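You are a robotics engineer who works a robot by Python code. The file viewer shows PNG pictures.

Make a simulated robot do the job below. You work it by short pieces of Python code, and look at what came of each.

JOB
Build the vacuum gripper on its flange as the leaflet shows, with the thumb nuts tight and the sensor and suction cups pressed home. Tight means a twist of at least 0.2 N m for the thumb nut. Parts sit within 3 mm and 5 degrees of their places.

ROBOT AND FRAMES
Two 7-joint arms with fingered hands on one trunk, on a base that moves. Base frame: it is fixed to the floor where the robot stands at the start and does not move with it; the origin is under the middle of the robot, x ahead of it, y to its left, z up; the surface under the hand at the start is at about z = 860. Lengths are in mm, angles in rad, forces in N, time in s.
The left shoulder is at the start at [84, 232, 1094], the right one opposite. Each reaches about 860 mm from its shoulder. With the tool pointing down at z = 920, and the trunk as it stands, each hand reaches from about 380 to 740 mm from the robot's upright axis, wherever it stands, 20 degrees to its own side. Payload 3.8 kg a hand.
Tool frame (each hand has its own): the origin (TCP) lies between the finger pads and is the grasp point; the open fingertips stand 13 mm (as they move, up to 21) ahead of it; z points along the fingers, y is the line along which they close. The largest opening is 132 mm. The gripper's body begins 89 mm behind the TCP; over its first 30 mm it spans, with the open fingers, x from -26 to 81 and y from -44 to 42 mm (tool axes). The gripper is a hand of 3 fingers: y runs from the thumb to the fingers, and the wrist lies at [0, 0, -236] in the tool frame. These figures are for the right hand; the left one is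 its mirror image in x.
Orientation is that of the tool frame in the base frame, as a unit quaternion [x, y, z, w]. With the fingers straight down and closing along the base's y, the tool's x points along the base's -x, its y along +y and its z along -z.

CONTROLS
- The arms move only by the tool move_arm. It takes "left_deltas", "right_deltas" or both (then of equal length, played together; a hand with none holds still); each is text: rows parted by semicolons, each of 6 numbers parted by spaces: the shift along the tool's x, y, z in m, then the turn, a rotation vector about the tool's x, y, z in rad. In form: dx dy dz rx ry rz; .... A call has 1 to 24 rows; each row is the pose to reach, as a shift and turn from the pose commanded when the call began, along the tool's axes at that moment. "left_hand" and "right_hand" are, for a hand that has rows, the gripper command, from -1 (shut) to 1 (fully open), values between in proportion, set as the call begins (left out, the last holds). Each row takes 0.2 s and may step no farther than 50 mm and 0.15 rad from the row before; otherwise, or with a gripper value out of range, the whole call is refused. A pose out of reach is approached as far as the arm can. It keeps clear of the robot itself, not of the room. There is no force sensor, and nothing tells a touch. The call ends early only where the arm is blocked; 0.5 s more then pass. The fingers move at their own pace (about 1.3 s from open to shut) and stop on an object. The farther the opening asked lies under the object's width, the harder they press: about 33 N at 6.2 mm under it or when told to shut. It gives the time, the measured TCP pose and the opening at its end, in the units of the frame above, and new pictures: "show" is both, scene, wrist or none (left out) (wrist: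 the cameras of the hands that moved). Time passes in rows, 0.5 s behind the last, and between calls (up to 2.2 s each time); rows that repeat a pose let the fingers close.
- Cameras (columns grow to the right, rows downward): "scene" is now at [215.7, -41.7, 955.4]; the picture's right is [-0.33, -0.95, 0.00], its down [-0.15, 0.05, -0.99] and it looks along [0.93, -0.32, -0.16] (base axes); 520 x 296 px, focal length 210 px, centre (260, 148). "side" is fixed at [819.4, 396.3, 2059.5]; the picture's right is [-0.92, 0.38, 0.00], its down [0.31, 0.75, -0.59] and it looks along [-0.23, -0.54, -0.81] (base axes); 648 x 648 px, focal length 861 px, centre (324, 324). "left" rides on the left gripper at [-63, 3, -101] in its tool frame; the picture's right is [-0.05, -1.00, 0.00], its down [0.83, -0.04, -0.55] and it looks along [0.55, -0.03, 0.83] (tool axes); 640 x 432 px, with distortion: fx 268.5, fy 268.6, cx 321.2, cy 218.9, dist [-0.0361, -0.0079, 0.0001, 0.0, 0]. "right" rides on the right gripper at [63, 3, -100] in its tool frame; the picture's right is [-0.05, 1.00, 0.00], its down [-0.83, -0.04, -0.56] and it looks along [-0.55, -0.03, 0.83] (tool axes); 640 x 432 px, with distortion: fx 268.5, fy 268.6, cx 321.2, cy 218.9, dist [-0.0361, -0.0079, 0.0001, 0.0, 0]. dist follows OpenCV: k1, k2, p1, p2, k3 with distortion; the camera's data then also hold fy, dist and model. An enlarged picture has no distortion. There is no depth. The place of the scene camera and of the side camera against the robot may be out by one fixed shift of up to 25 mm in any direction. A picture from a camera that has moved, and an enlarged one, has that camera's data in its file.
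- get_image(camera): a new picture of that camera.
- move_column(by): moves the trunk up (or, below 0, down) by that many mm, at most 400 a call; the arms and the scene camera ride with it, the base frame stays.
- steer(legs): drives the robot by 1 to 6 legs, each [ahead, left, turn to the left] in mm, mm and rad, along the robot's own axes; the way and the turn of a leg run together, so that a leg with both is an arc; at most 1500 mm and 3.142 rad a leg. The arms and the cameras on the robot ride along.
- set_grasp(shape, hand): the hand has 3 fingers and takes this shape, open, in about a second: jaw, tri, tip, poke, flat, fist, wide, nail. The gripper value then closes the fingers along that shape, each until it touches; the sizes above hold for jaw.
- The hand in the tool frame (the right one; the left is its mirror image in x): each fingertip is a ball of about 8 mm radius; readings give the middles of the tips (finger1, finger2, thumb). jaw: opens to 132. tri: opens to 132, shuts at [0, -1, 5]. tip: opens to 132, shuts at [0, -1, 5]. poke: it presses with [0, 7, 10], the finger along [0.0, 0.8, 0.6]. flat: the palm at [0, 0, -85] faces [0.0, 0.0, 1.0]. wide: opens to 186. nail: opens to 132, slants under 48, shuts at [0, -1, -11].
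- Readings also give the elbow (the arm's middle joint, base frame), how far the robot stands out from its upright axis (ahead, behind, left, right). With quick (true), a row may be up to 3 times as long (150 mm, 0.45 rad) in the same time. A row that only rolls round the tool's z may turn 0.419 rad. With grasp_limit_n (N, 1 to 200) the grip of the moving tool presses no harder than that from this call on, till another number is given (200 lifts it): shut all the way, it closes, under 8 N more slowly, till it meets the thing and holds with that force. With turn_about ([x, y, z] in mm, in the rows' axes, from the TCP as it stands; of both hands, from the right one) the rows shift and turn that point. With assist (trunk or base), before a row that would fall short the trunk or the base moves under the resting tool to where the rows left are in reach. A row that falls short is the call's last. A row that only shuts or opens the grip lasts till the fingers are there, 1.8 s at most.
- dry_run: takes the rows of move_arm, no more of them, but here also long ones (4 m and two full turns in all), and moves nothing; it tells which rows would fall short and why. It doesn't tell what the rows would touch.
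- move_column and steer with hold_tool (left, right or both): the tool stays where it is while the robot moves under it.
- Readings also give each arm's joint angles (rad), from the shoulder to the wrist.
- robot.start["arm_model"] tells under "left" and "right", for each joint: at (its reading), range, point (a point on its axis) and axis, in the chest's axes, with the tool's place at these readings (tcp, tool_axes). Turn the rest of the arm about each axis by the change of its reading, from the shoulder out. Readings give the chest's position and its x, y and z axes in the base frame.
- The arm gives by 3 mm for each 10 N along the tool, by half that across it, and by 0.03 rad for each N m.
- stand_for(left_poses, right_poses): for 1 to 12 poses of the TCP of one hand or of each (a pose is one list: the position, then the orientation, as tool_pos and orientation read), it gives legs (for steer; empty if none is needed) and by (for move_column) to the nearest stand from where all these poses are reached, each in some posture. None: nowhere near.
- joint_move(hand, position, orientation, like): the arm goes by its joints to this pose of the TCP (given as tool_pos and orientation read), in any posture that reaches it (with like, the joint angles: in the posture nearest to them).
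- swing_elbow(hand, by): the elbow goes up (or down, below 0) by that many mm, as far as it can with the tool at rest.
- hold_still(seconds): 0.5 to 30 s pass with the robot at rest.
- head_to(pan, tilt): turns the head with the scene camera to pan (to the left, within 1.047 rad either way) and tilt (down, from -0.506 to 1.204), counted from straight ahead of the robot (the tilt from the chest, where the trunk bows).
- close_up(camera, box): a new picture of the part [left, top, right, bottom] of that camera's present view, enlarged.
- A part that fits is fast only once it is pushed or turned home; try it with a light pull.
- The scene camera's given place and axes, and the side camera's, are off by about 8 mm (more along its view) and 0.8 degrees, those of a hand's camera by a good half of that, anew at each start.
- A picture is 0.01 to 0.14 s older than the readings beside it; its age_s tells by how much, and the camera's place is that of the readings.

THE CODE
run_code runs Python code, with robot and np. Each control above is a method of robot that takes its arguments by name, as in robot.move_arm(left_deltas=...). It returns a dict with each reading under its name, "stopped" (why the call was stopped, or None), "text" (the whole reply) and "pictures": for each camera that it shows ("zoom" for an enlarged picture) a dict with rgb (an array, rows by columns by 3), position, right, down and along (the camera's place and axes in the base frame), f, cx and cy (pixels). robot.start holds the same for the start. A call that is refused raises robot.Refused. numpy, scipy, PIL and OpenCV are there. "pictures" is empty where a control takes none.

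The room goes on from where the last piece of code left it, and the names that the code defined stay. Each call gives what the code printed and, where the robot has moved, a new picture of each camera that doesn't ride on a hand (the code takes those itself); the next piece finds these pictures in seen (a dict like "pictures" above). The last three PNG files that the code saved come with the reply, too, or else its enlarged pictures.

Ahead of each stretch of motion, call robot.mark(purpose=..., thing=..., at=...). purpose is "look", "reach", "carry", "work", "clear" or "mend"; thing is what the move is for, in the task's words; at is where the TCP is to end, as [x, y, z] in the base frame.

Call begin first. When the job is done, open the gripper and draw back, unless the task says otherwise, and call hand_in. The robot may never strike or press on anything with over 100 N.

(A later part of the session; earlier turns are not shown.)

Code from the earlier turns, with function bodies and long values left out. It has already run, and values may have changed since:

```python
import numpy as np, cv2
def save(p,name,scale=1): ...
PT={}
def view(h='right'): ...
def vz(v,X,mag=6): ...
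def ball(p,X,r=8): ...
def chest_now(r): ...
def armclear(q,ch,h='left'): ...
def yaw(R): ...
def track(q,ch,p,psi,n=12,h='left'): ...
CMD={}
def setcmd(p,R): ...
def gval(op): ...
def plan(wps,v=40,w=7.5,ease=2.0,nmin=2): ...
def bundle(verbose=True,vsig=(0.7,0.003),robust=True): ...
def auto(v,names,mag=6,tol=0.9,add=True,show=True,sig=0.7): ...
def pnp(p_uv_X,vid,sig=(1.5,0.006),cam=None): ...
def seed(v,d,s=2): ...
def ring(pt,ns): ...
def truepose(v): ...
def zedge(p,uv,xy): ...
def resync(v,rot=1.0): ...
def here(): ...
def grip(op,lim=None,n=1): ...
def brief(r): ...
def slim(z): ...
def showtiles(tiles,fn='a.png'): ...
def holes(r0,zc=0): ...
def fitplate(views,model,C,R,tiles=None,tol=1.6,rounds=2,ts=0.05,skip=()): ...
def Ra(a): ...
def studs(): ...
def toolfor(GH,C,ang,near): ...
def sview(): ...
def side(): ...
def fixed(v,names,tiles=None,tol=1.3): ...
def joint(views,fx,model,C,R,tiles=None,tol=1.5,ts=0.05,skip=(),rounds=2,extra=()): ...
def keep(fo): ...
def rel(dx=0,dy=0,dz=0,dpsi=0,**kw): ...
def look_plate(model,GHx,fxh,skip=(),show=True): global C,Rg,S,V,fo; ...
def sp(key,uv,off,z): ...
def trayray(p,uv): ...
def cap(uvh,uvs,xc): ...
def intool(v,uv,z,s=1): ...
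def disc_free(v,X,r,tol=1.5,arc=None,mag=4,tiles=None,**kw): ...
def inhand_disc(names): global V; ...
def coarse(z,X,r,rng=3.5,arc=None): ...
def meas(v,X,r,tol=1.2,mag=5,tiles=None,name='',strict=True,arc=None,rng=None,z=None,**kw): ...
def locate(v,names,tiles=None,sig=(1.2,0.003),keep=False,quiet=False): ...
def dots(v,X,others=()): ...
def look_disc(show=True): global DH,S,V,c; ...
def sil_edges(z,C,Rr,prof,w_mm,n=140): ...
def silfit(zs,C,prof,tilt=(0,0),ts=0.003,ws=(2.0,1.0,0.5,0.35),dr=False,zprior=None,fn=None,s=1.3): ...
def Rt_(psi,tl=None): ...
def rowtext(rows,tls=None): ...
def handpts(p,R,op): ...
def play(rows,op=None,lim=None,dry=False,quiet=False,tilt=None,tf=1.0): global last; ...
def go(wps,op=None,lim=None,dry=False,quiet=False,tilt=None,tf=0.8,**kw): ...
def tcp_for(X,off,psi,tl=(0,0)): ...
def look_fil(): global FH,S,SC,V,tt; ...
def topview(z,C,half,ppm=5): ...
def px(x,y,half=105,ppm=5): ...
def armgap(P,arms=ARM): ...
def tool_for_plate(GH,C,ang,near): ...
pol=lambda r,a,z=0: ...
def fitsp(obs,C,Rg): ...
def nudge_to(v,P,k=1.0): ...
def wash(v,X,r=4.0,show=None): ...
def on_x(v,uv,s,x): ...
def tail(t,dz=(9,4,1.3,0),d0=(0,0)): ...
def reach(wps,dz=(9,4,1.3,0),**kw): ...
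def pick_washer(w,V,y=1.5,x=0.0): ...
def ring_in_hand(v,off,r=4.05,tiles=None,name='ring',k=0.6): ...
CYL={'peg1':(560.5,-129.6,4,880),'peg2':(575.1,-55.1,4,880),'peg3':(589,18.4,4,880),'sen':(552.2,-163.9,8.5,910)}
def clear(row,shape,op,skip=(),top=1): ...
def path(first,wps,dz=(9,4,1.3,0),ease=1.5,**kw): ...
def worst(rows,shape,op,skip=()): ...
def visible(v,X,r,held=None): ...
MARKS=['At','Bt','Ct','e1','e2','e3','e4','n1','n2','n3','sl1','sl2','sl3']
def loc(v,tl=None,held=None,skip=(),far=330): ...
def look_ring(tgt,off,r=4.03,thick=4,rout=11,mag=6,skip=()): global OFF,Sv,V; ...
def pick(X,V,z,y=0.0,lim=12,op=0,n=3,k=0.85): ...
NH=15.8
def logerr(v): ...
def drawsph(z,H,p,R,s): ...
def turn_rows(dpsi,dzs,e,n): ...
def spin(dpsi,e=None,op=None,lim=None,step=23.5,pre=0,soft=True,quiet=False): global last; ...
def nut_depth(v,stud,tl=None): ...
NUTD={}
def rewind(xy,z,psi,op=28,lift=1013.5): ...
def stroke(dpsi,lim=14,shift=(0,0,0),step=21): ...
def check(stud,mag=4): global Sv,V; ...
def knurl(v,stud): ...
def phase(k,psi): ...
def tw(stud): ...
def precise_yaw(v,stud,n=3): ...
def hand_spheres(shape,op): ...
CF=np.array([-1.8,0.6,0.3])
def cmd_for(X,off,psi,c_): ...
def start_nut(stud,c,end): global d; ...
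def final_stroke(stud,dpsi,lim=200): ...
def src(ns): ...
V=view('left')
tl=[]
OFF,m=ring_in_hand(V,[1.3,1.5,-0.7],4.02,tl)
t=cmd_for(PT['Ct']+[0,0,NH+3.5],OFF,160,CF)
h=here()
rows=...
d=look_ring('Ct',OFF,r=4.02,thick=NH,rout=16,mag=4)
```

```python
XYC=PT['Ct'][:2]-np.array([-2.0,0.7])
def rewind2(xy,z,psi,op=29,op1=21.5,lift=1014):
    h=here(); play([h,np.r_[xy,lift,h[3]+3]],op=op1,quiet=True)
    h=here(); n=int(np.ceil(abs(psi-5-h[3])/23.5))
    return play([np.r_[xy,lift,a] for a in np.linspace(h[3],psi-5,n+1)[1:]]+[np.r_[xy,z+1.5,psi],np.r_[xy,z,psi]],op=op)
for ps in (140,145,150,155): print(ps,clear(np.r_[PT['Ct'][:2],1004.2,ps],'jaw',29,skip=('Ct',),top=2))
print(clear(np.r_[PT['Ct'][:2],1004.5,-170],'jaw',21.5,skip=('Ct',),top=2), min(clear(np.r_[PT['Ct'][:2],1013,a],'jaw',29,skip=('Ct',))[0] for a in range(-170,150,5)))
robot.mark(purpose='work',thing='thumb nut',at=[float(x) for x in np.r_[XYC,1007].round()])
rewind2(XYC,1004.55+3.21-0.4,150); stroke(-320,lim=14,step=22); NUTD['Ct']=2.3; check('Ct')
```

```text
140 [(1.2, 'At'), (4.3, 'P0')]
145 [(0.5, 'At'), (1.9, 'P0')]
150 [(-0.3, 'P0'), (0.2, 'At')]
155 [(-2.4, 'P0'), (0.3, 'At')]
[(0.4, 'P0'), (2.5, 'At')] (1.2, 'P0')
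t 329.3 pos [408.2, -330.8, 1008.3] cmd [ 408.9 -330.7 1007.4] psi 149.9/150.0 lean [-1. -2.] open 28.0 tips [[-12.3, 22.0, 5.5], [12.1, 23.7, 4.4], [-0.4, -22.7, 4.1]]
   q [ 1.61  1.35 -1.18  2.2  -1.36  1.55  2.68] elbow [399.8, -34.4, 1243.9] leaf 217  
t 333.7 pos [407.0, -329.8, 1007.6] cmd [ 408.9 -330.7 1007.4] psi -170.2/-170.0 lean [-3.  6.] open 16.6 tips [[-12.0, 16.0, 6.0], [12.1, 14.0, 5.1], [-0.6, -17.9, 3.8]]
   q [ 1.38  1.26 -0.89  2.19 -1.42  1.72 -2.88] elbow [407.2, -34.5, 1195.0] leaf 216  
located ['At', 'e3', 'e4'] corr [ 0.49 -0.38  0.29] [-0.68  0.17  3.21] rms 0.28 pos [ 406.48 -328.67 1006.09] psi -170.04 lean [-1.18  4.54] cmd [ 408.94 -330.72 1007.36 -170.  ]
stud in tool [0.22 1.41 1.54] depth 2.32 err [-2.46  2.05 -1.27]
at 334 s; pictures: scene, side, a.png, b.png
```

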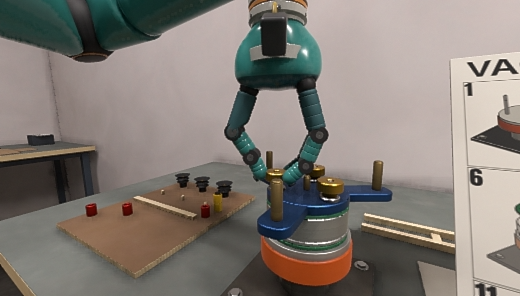

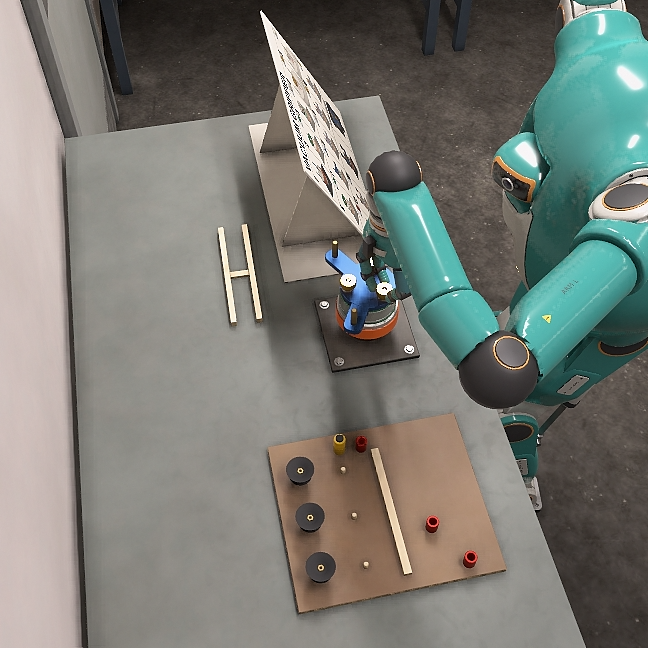

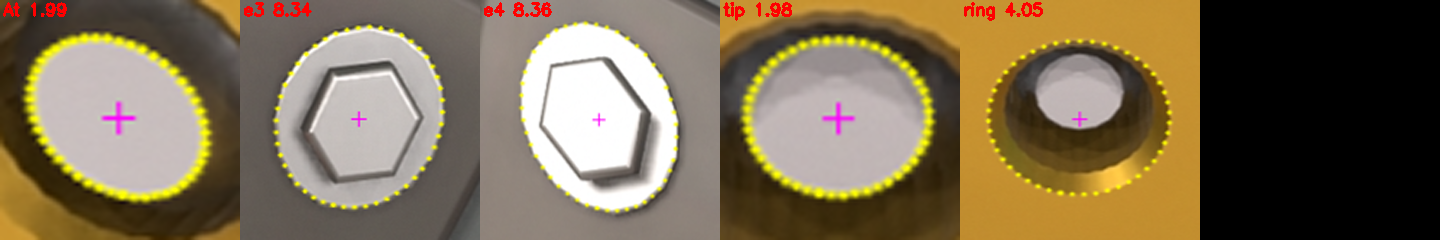

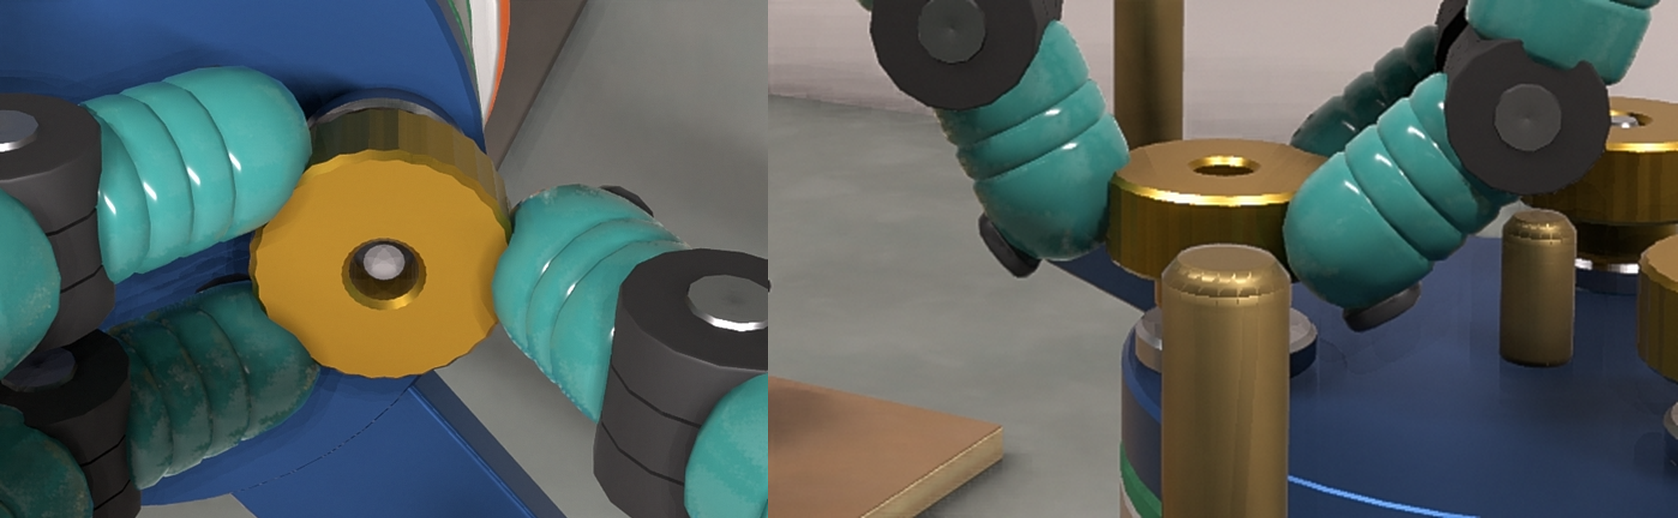

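```python
XYC=np.array([408.5,-330.6])
for ps in (125,130,135): print(ps,clear(np.r_[PT['Ct'][:2],1004.2,ps],'jaw',28,skip=('Ct',),top=2))
rewind2(XYC,1004.55+2.32-0.4,135,op=28); stroke(-305,lim=14,step=22); NUTD['Ct']=1.47; check('Ct')
assert abs(NUTD['Ct']-1.47)<0.25
rewind2(XYC,1004.55+NUTD['Ct']-0.4,135,op=28); stroke(-305,lim=14,step=22); NUTD['Ct']=0.62; check('Ct')
```

```text
125 [(7.5, 'At'), (11.1, 'P0')]
130 [(4.9, 'At'), (8.8, 'P0')]
135 [(2.8, 'At'), (6.4, 'P0')]
t 338.3 pos [407.7, -330.3, 1007.0] cmd [ 408.5 -330.6 1006.5] psi 134.8/135.0 lean [ 3. -3.] open 28.3 tips [[-11.7, 21.9, 5.7], [12.4, 22.2, 5.2], [-0.2, -23.2, 4.3]]
   q [ 1.6   1.34 -1.17  2.2  -1.37  1.55  2.42] elbow [397.5, -29.3, 1241.9] leaf 217  
t 342.6 pos [406.8, -330.0, 1006.9] cmd [ 408.5 -330.6 1006.5] psi -170.2/-170.0 lean [-2.  2.] open 17.5 tips [[-11.6, 15.7, 5.3], [12.3, 14.7, 4.3], [-0.3, -19.3, 3.2]]
   q [ 1.39  1.26 -0.91  2.19 -1.42  1.71 -2.88] elbow [405.3, -33.2, 1198.6] leaf 216  
located ['At', 'e3', 'e4'] corr [ 1.77 -0.92 -1.41] [-2.77 -2.06 -0.13] rms 0.21 pos [ 406.11 -328.71 1005.52] psi -170.41 lean [-1.87  2.37] cmd [ 408.5  -330.6  1006.47 -170.  ]
stud in tool [0.61 1.43 0.97] depth 1.49 err [-2.39  1.89 -0.95]
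t 346.9 pos [407.3, -330.4, 1005.6] cmd [ 408.5 -330.6 1005.6] psi 135.0/135.0 lean [ 1. -3.] open 26.7 tips [[-12.2, 21.3, 5.9], [12.2, 22.6, 6.2], [0.2, -23.0, 3.9]]
   q [ 1.62  1.35 -1.2   2.2  -1.37  1.54  2.42] elbow [398.3, -32.2, 1249.2] leaf 216  
t 351.4 pos [407.5, -331.3, 1005.5] cmd [ 408.5 -330.6 1005.6] psi -170.2/-170.0 lean [-2. -0.] open 16.1 tips [[-11.8, 16.3, 6.1], [12.0, 13.7, 5.0], [-0.8, -17.5, 3.7]]
   q [ 1.42  1.28 -0.94  2.19 -1.42  1.68 -2.88] elbow [405.1, -35.9, 1203.8] leaf 216  
located ['At', 'e3', 'e4'] corr [ 0.11 -0.7  -0.38] [-0.46 -1.94 -0.31] rms 0.16 pos [ 406.6  -328.83 1004.04] psi -170.32 lean [-3.15  2.2 ] cmd [ 408.5  -330.6  1005.64 -170.  ]
stud in tool [ 0.14  1.22 -0.51] depth 0.65 err [-1.9   1.77 -1.6 ]
at 351 s; pictures: scene, side, a.png, b.png
```

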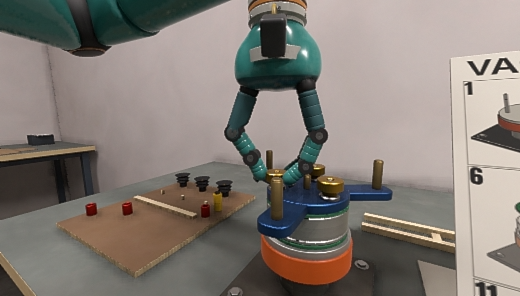

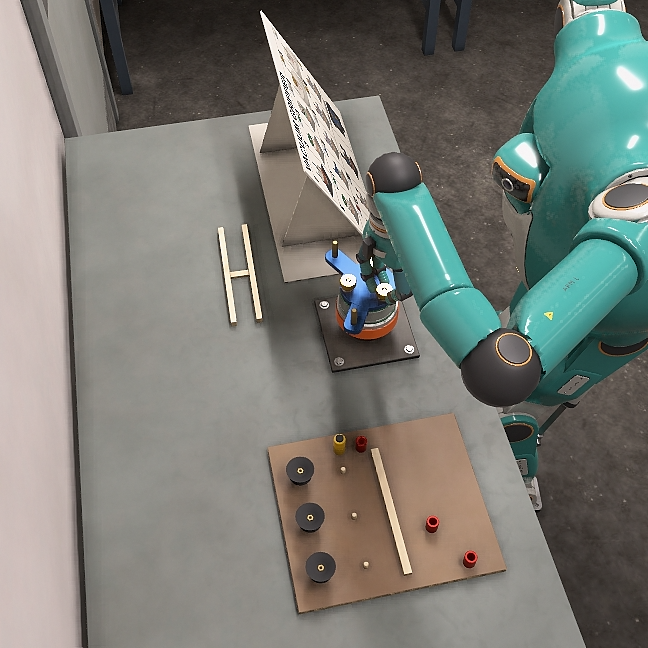

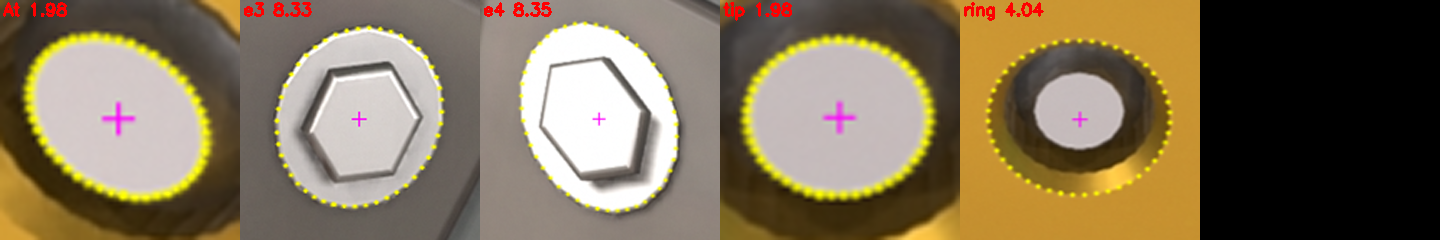

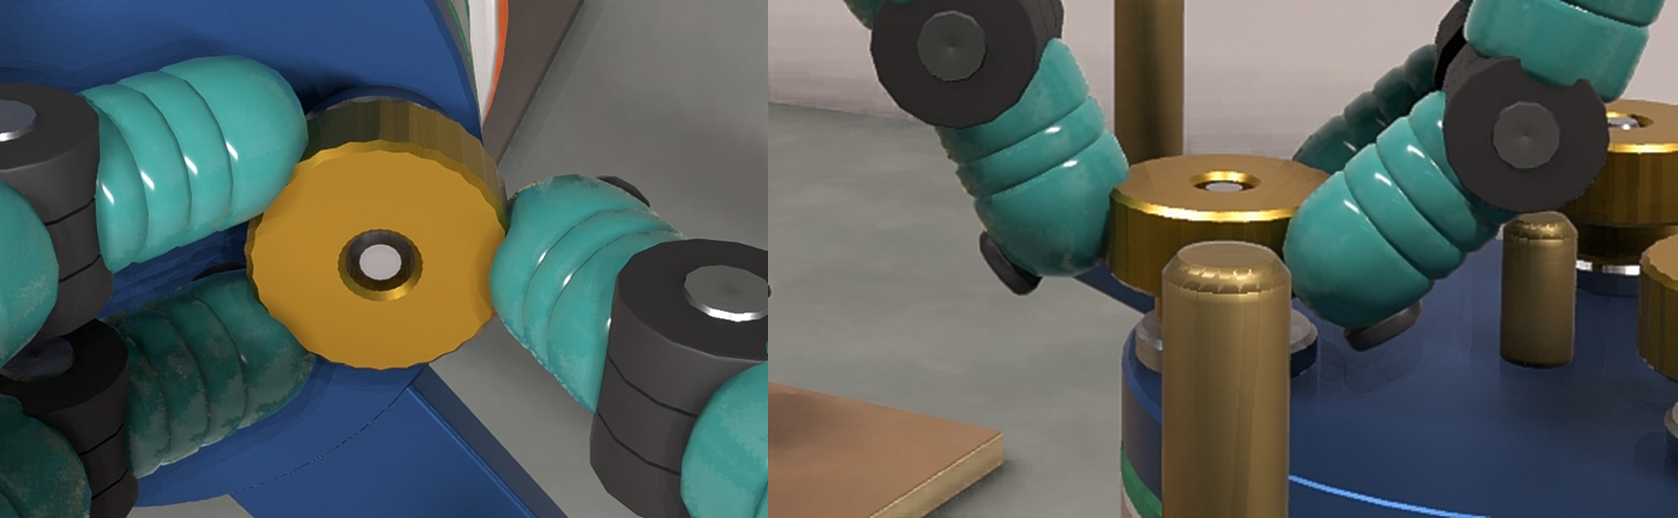

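```python
XYC=np.array([408.3,-330.4])
rewind2(XYC,1004.55+0.65-0.3,135,op=28); check('Ct'); tw('Ct'); y_free=yaw(truepose(V)[1])-CMD['psi']
h=here(); a=np.cumsum([10,20,21,21,21,21,20,18,16,13,10,8,6,3,2]); print(a)
play([h,h]+[h+[0,0,0,-x] for x in a],op=0,lim=200); NUTD['Ct']=0.1; check('Ct'); tw('Ct')
```

```text
t 356.1 pos [406.1, -331.7, 1004.6] cmd [ 408.3 -330.4 1004.9] psi 135.0/135.0 lean [ 0. -0.] open 26.6 tips [[-12.0, 21.6, 6.0], [12.0, 21.9, 5.6], [0.5, -23.0, 3.9]]
   q [ 1.66  1.35 -1.25  2.2  -1.36  1.51  2.42] elbow [397.8, -29.0, 1253.1] leaf 215  
located ['Bt', 'e2', 'e3', 'sl1'] corr [ 0.37 -0.64  0.34] [-1.14 -0.03  1.5 ] rms 0.33 pos [ 406.86 -329.68 1003.51] psi 135.02 lean [-1.12  0.25] cmd [ 408.3 -330.4 1004.9  135. ]
stud in tool [ 0.3   0.18 -1.03] depth 0.65 err [-1.44  0.72 -1.39]
knurl 6.2 (amp 2.3) hand lag 0.02
[ 10  30  51  72  93 114 134 152 168 181 191 199 205 208 210]
t 360.3 pos [406.3, -330.6, 1003.6] cmd [ 408.3 -330.4 1004.9] psi -75.3/-75.0 lean [ 2. -1.] open 15.9 tips [[-11.6, 13.0, 5.0], [11.7, 10.7, 4.2], [0.1, -16.0, 2.9]]
   q [ 1.5   1.32 -1.05  2.21 -1.4   1.61 -1.23] elbow [402.8, -32.2, 1219.2] leaf 216  
located ['At', 'Bt', 'e4'] corr [ 0.5  -0.02 -0.18] [2.96 0.05 2.11] rms 0.24 pos [ 405.6  -330.71 1003.03] psi -75.27 lean [1.68 0.55] cmd [ 408.3 -330.4 1004.9  -75. ]
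stud in tool [ 0.33  1.48 -1.52] depth 0.15 err [-2.7  -0.31 -1.87]
knurl 11.9 (amp 1.4) hand lag -0.27
at 360 s; pictures: scene, side, a.png, b.png, c.png
```

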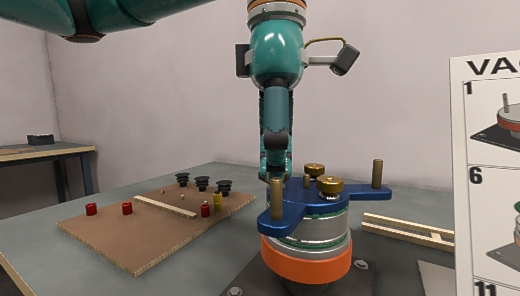

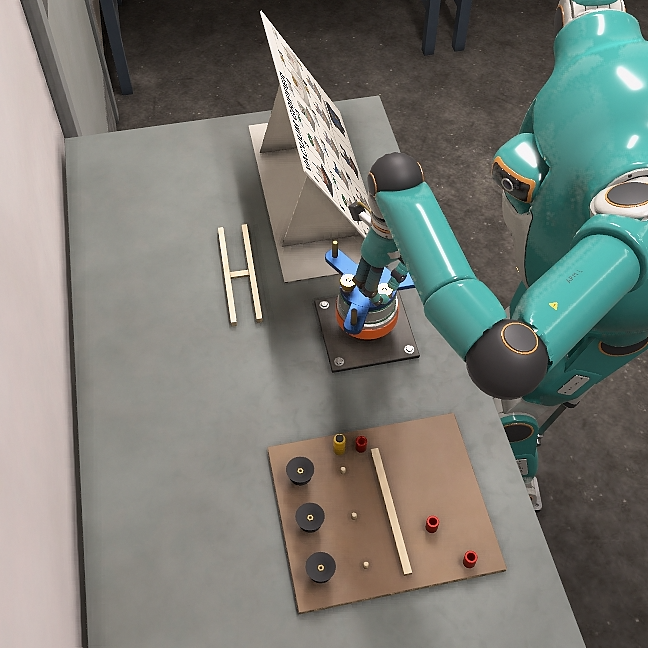

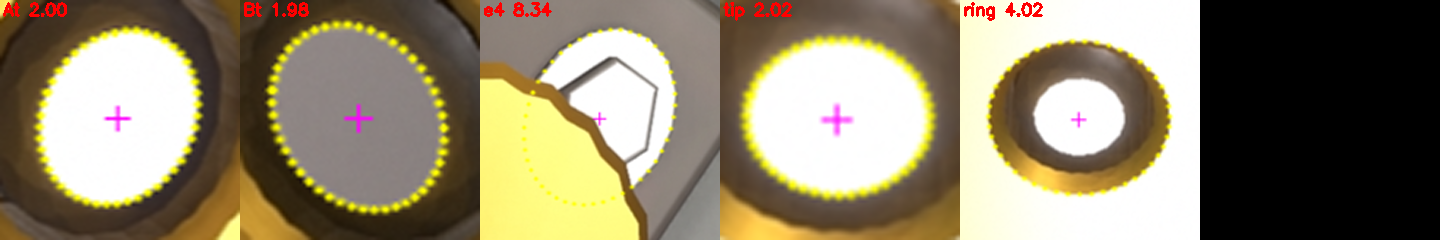

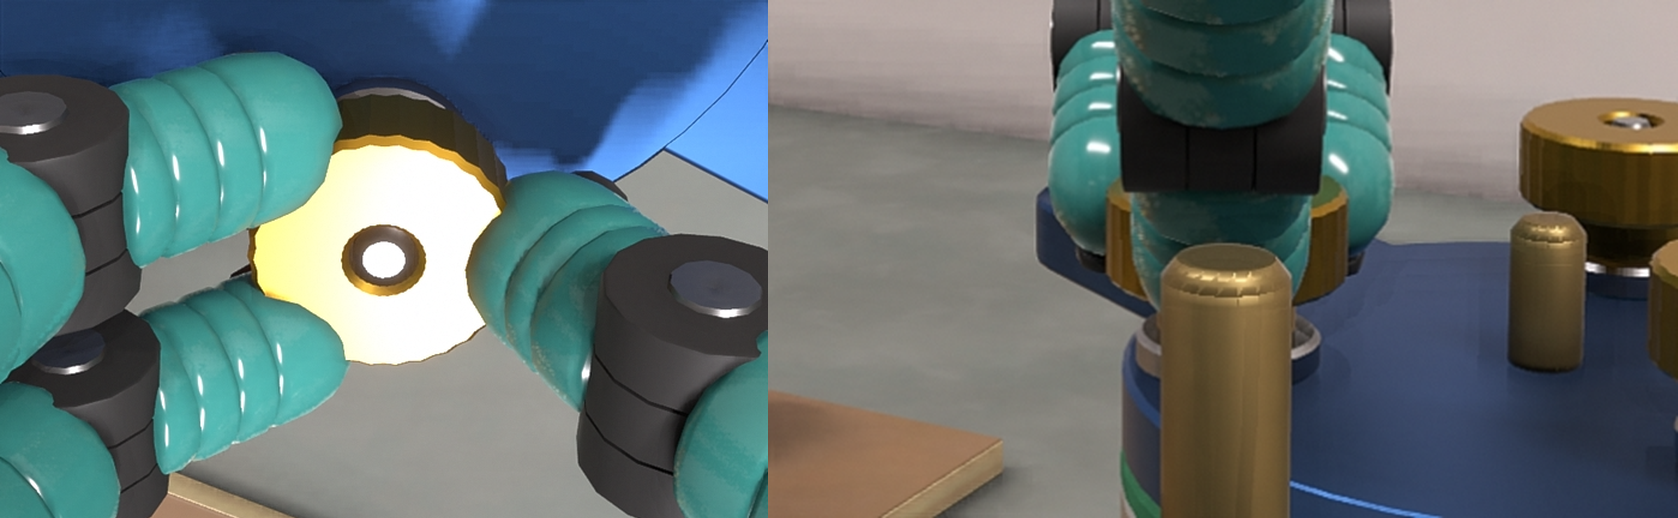

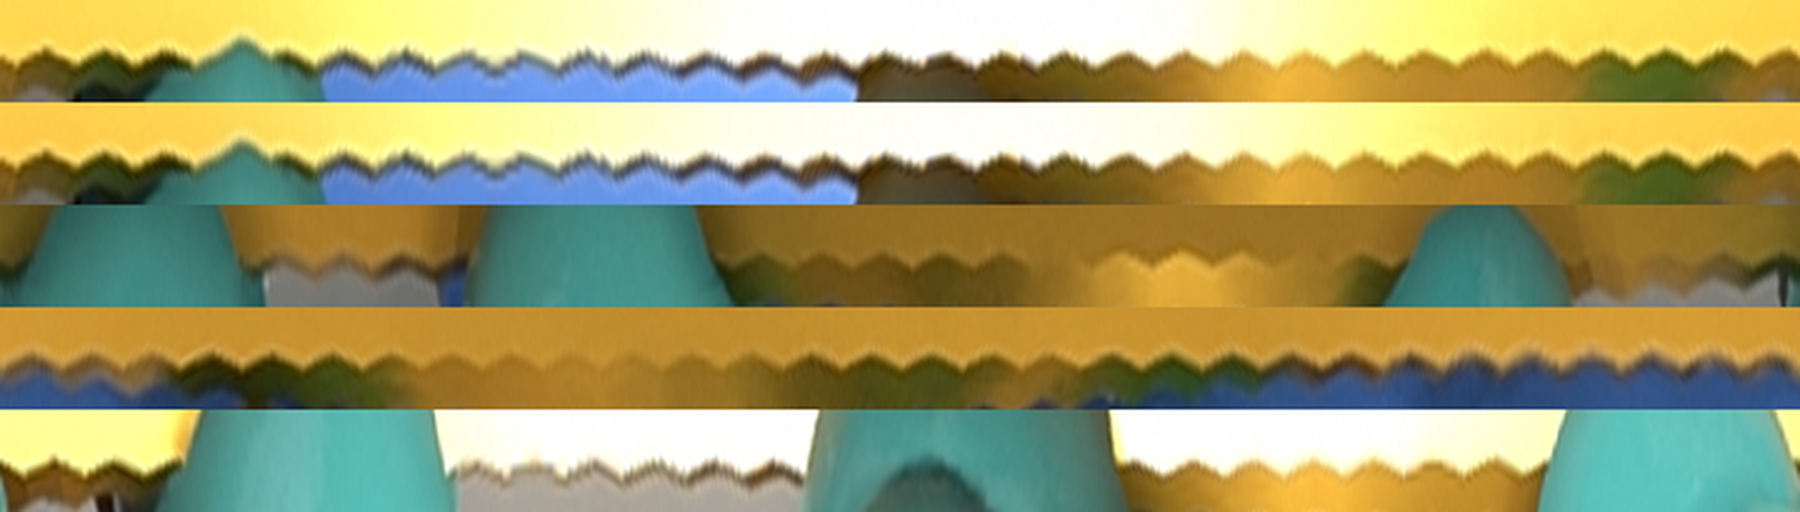

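```python
h=here()
play([h+[0,0,0,-x] for x in (6,14,21,27,30)]); check('Ct'); tw('Ct'); print(precise_yaw(V,'Ct',2))
```

```text
t 361.6 pos [406.7, -330.4, 1003.2] cmd [ 408.3 -330.4 1004.9] psi -105.1/-105.0 lean [-3. -2.] open 16.3 tips [[-11.4, 13.2, 3.7], [11.7, 10.7, 4.2], [0.1, -16.0, 2.9]]
   q [ 1.48  1.31 -1.03  2.2  -1.4   1.62 -1.76] elbow [402.1, -29.6, 1217.5] leaf 216  
located ['At', 'Bt'] corr [-0.4   0.11 -0.62] [0.15 0.15 1.01] rms 0.08 pos [ 405.41 -329.97 1002.89] psi -105.27 lean [-5.06 -1.76] cmd [ 408.3 -330.4 1004.9 -105. ]
stud in tool [ 0.35  1.49 -1.66] depth 0.11 err [-2.89  0.43 -2.01]
knurl 6.4 (amp 1.2) hand lag -0.27
(np.float64(-105.25291219744432), np.float64(0.00010637147229175525), ['At', 'Bt', 'Ct'])
at 362 s; pictures: scene, side, a.png, b.png, c.png
```

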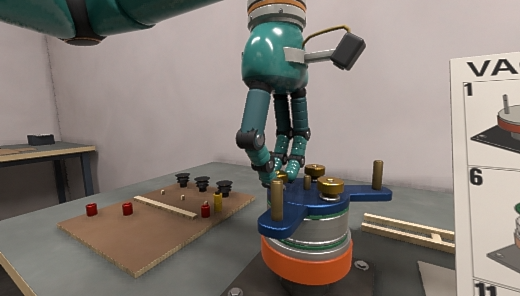

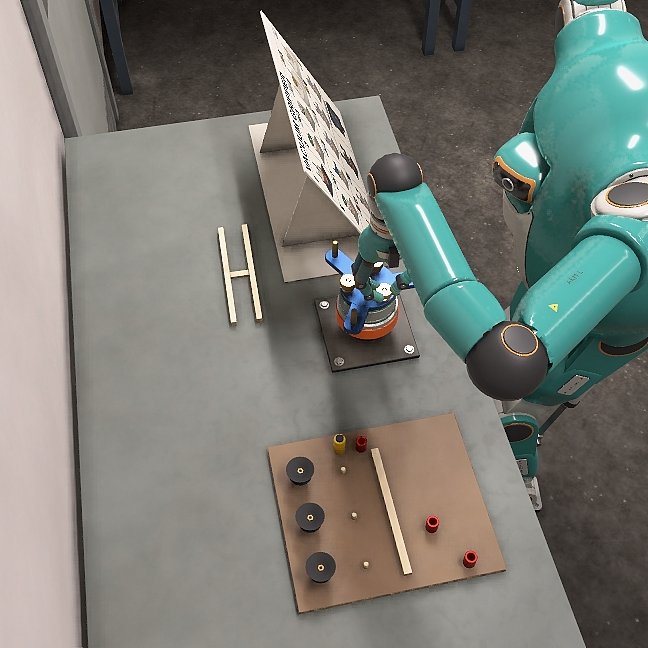

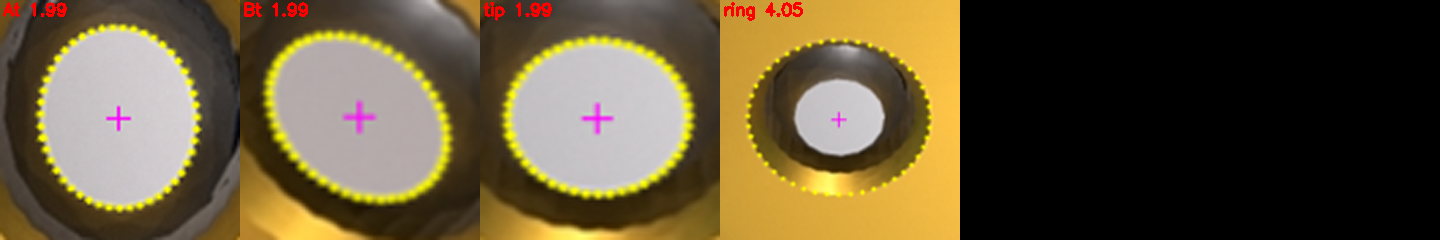

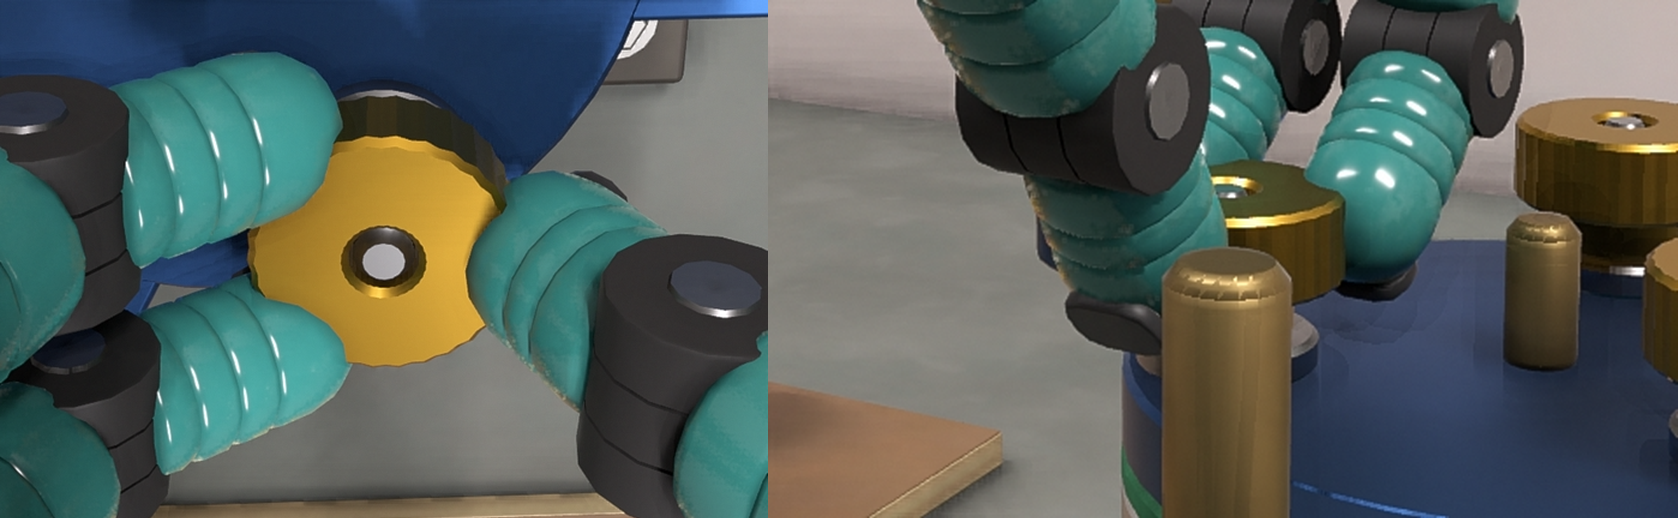

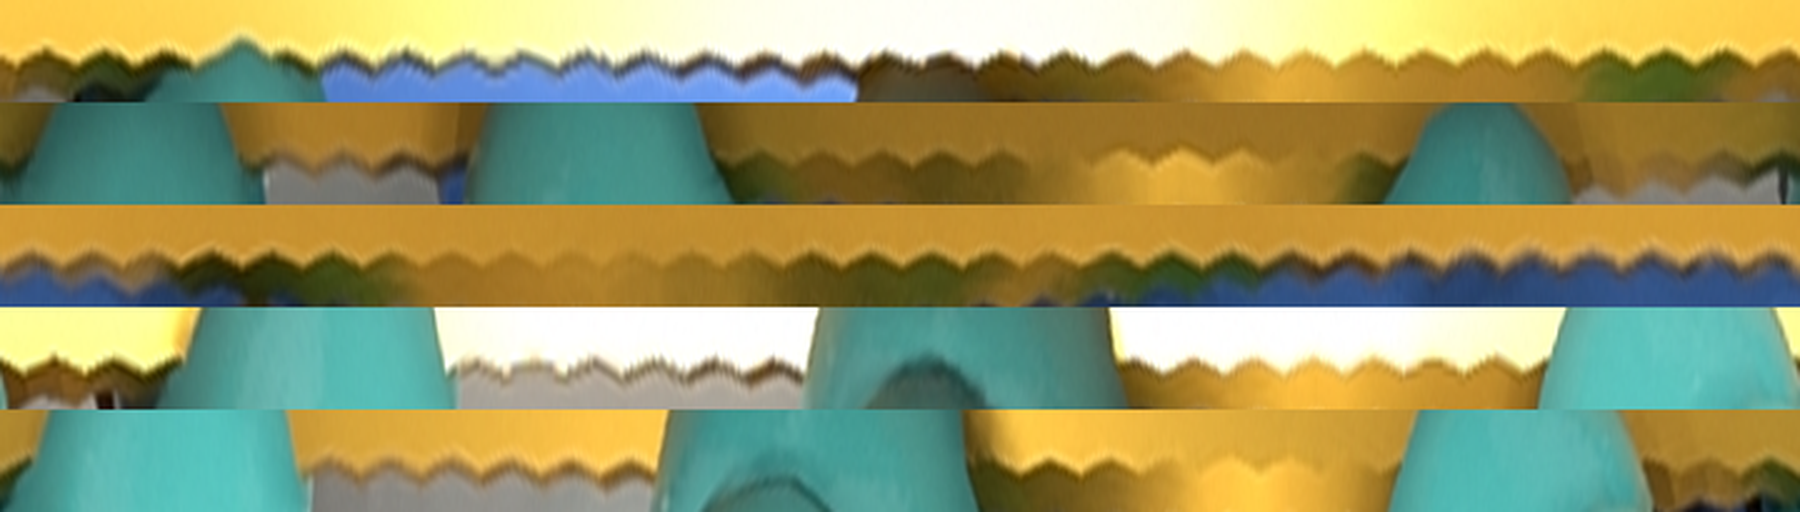

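```python
h=here()
play([h+[0,0,0,-x] for x in (6,14,21,28,32)]); check('Ct'); tw('Ct'); print(precise_yaw(V,'Ct',2))
```

```text
t 363.3 pos [407.3, -328.9, 1003.7] cmd [ 408.3 -330.4 1004.9] psi -136.5/-137.0 lean [-2. -1.] open 16.3 tips [[-12.8, 12.8, 5.2], [11.7, 10.7, 4.2], [0.1, -16.0, 2.9]]
   q [ 1.45  1.3  -0.99  2.2  -1.41  1.65 -2.3 ] elbow [404.6, -30.4, 1213.1] leaf 216  
located ['At', 'e3'] corr [ 1.36  0.4  -0.14] [ 0.19 -1.64 -0.73] rms 0.14 pos [ 405.92 -328.88 1002.41] psi -136.70 lean [-1.22 -0.15] cmd [ 408.3 -330.4 1004.9 -137. ]
stud in tool [-0.04  1.53 -2.14] depth 0.07 err [-2.38  1.52 -2.49]
knurl 0.3 (amp 1.5) hand lag 0.30
(np.float64(-136.69461177247047), np.float64(0.0009641529149888584), ['At', 'e3', 'Ct'])
at 363 s; pictures: scene, side, a.png, b.png, c.png
```

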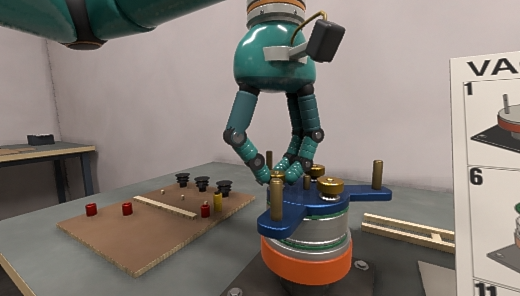

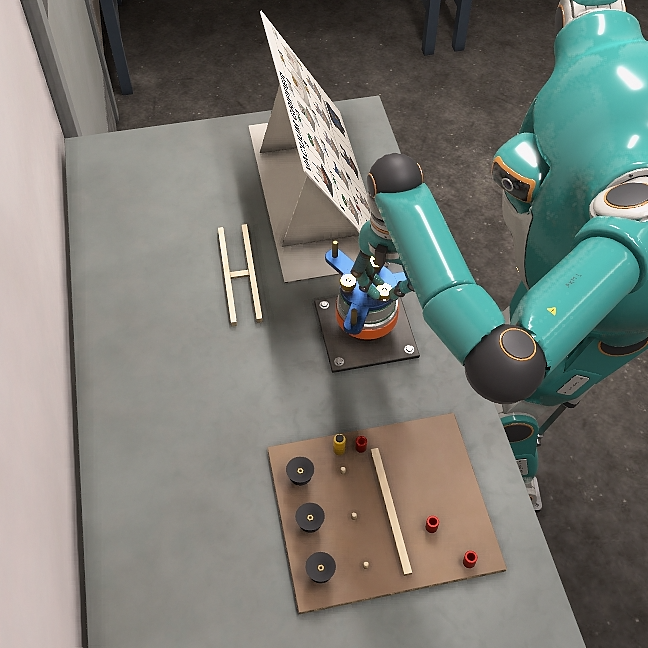

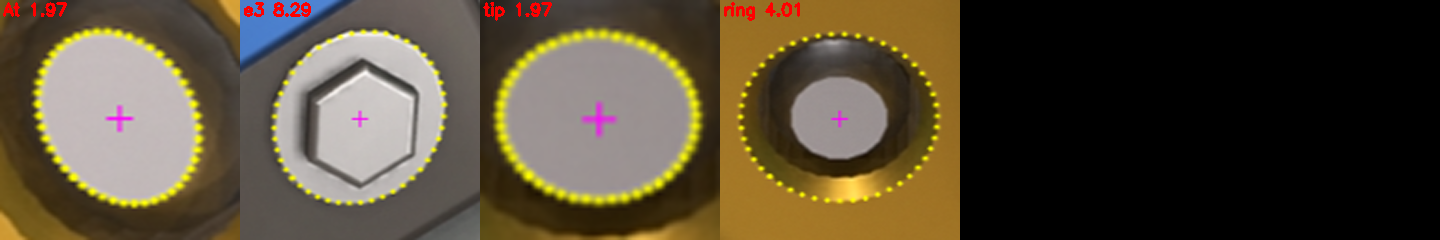

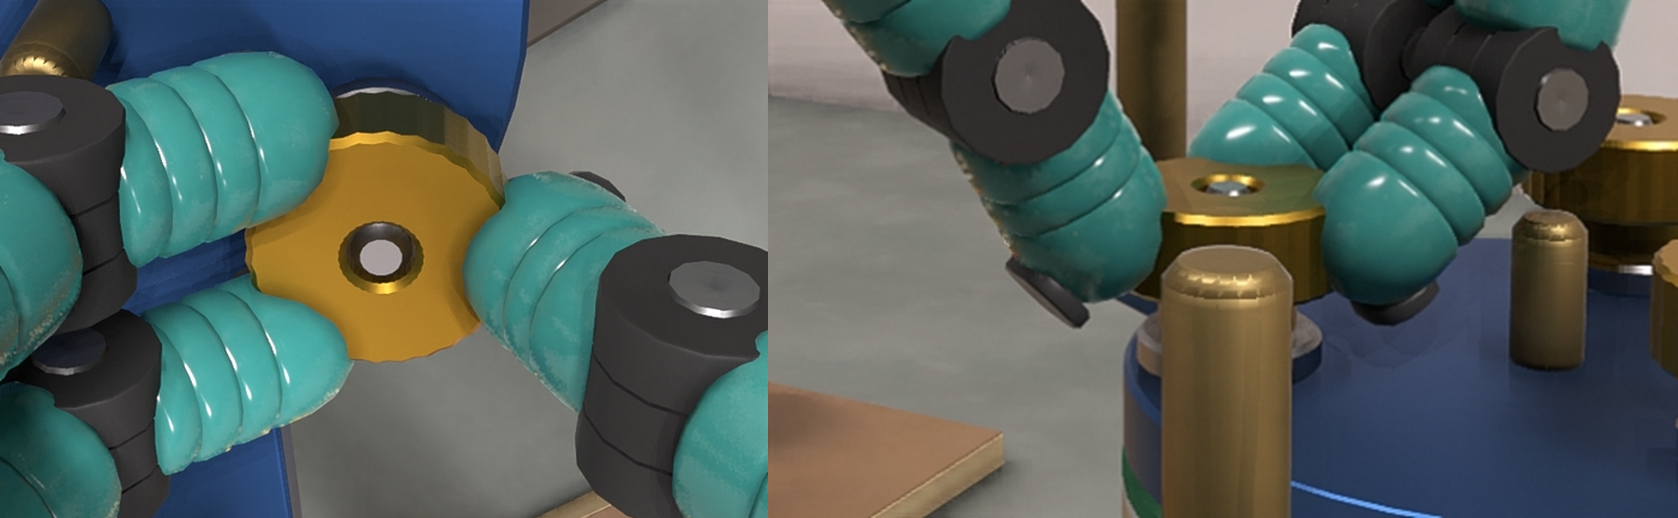

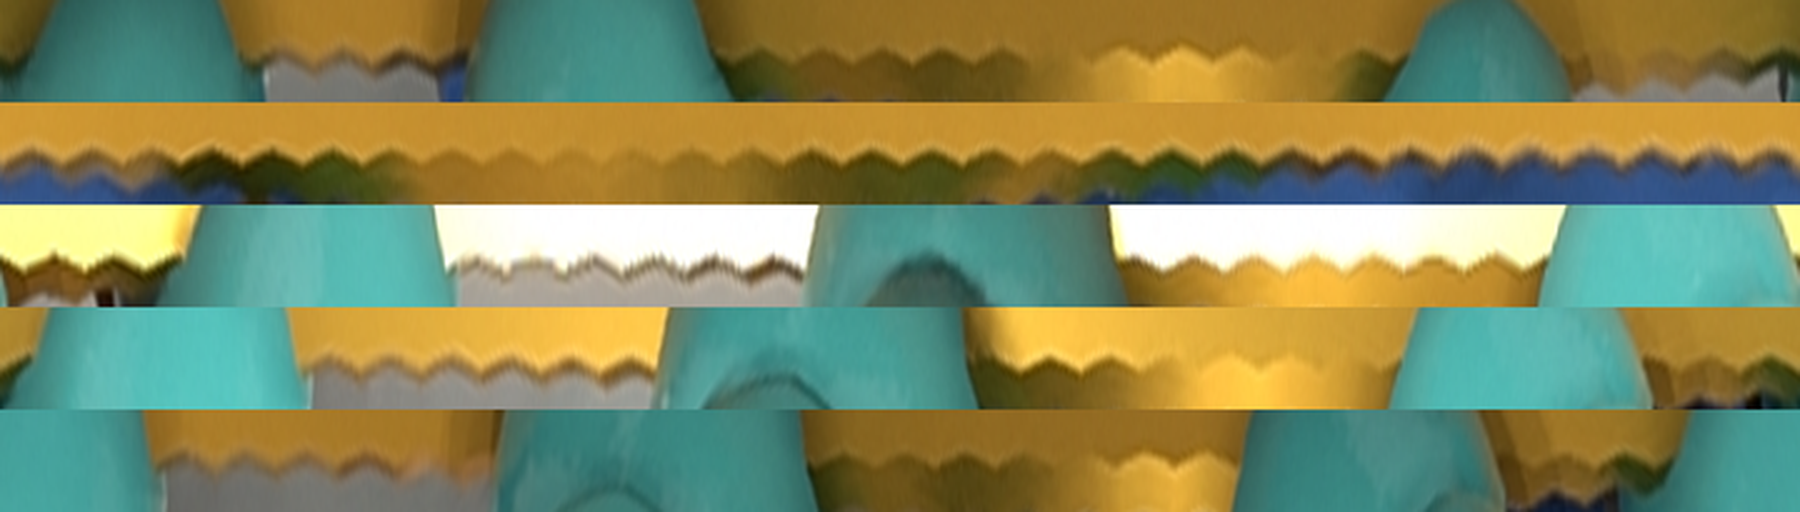

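```python
h=here()
play([h+[0,0,0,-x] for x in (4,8,12,15)]); check('Ct'); tw('Ct'); y1=precise_yaw(V,'Ct',2); print(y1)
```

```text
t 364.5 pos [407.7, -329.0, 1003.8] cmd [ 408.3 -330.4 1004.9] psi -151.6/-152.0 lean [-4. -1.] open 16.2 tips [[-12.8, 12.8, 5.2], [11.7, 10.7, 4.2], [0.1, -16.0, 2.9]]
   q [ 1.46  1.3  -1.    2.2  -1.41  1.64 -2.56] elbow [402.4, -32.3, 1211.8] leaf 216  
located ['At', 'e3'] corr [ 1.15 -0.35 -0.45] [-0.55 -1.48 -0.45] rms 0.13 pos [ 406.17 -328.59 1003.23] psi -151.76 lean [-2.02 -1.11] cmd [ 408.3 -330.4 1004.9 -152. ]
stud in tool [-0.    1.63 -1.31] depth 0.05 err [-2.13  1.81 -1.67]
knurl 10.4 (amp 0.8) hand lag 0.24
(np.float64(-151.6858339001484), np.float64(0.0007007806888879031), ['At', 'e3', 'Ct'])
at 364 s; pictures: scene, side, a.png, b.png, c.png
```

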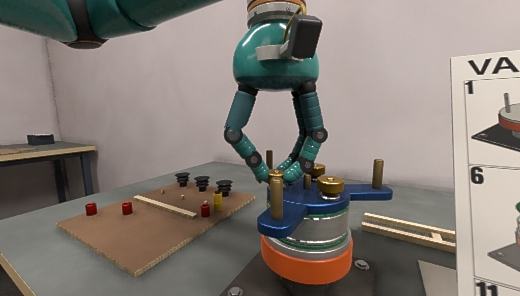

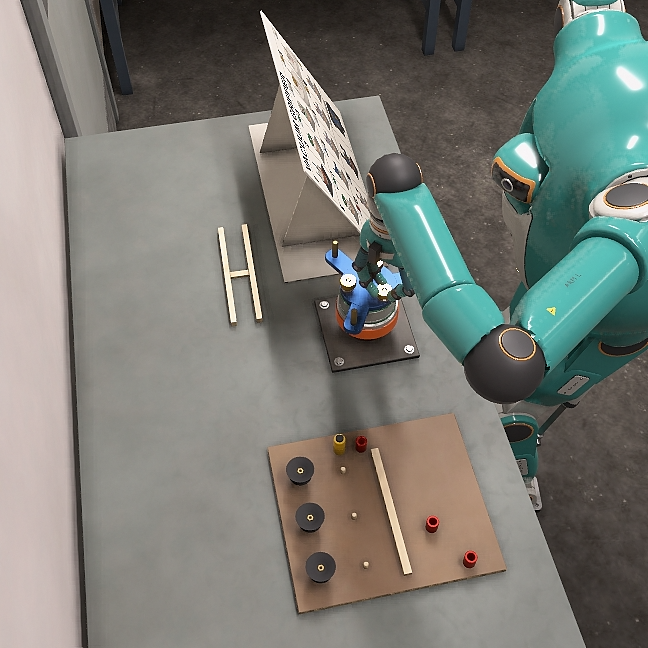

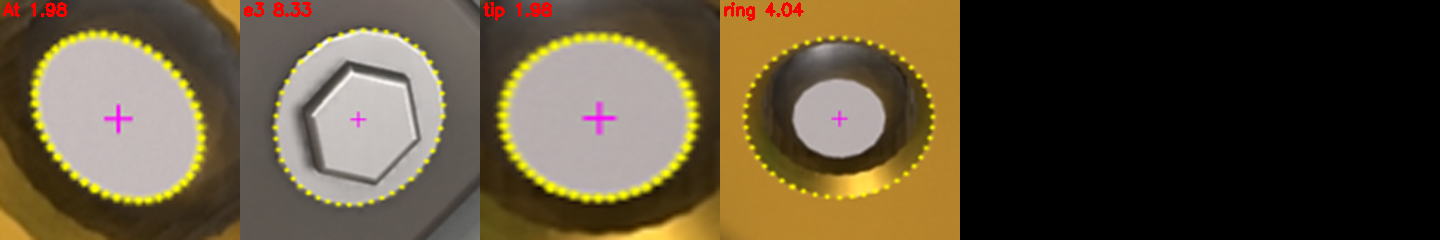

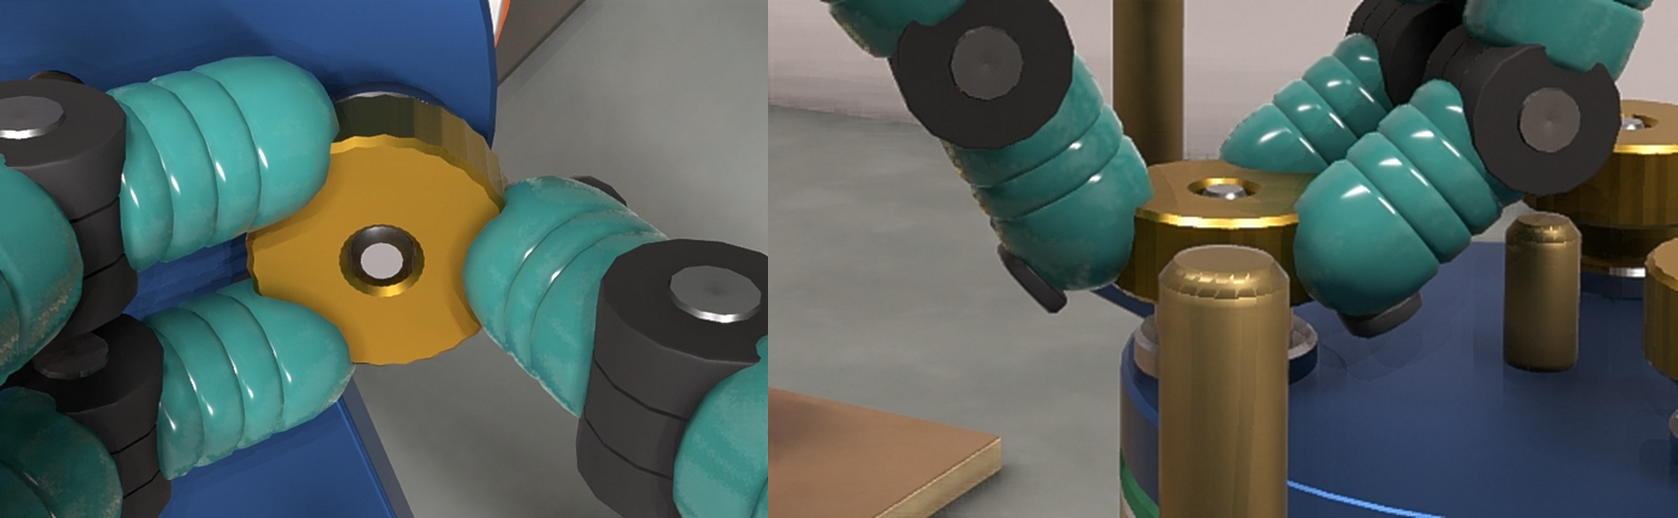

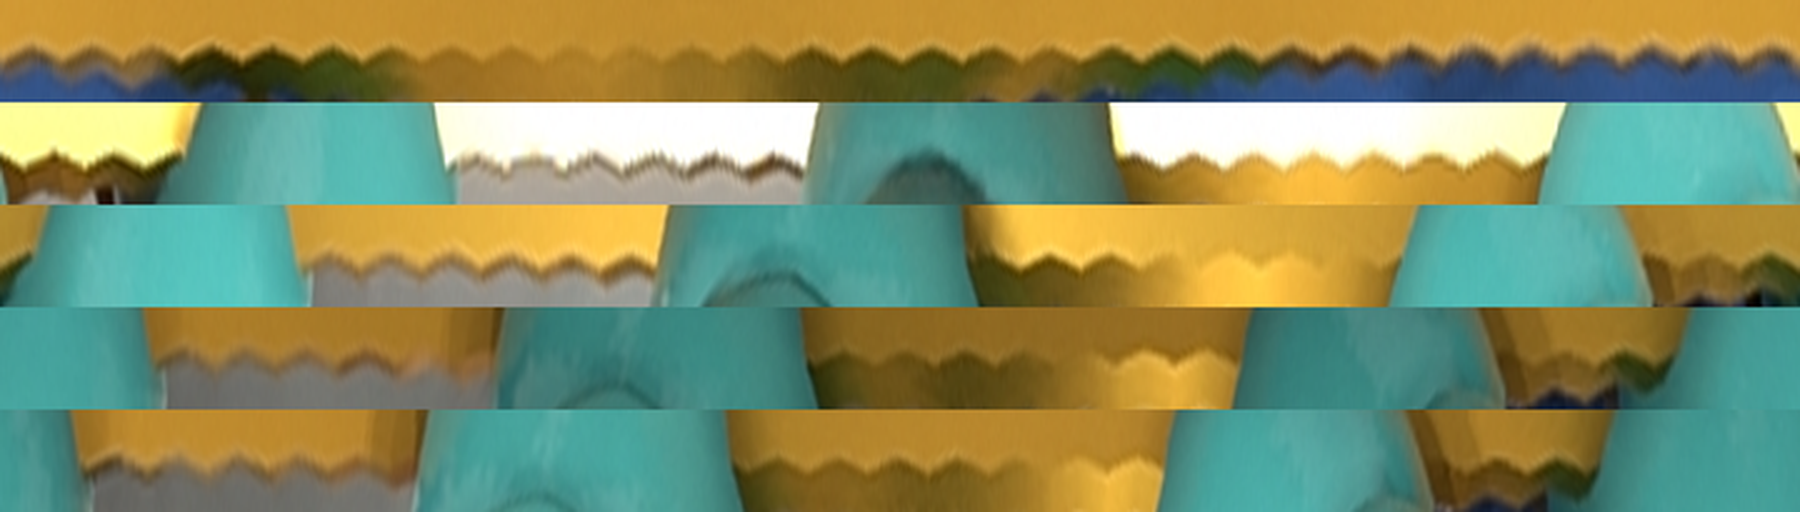

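```python
h=here()
play([h+[0,0,0,-x] for x in (5,10,15,19)]); check('Ct'); tw('Ct'); y1=precise_yaw(V,'Ct',2); print(y1,CMD['psi'])
```

```text
t 365.6 pos [407.1, -329.6, 1005.4] cmd [ 408.3 -330.4 1004.9] psi -170.4/-171.0 lean [-2. -2.] open 16.2 tips [[-12.8, 12.8, 5.2], [11.7, 10.7, 4.2], [0.1, -16.0, 2.9]]
   q [ 1.45  1.29 -0.97  2.2  -1.41  1.66 -2.89] elbow [404.8, -34.0, 1211.0] leaf 215  
located ['At', 'e3', 'e4'] corr [ 1.1  -0.29  0.  ] [-1.76 -0.82  0.06] rms 0.16 pos [ 406.85 -328.46 1003.09] psi -170.44 lean [-1.15  0.09] cmd [ 408.3 -330.4 1004.9 -171. ]
stud in tool [-0.17  1.55 -1.45] depth 0.03 err [-1.45  1.94 -1.81]
knurl 8.6 (amp 2.4) hand lag 0.56
(np.float64(-170.44693707327536), np.float64(0.00033700652306833945), ['At', 'e3', 'e4', 'Ct']) -171.0
at 366 s; pictures: scene, side, a.png, b.png, c.png
```

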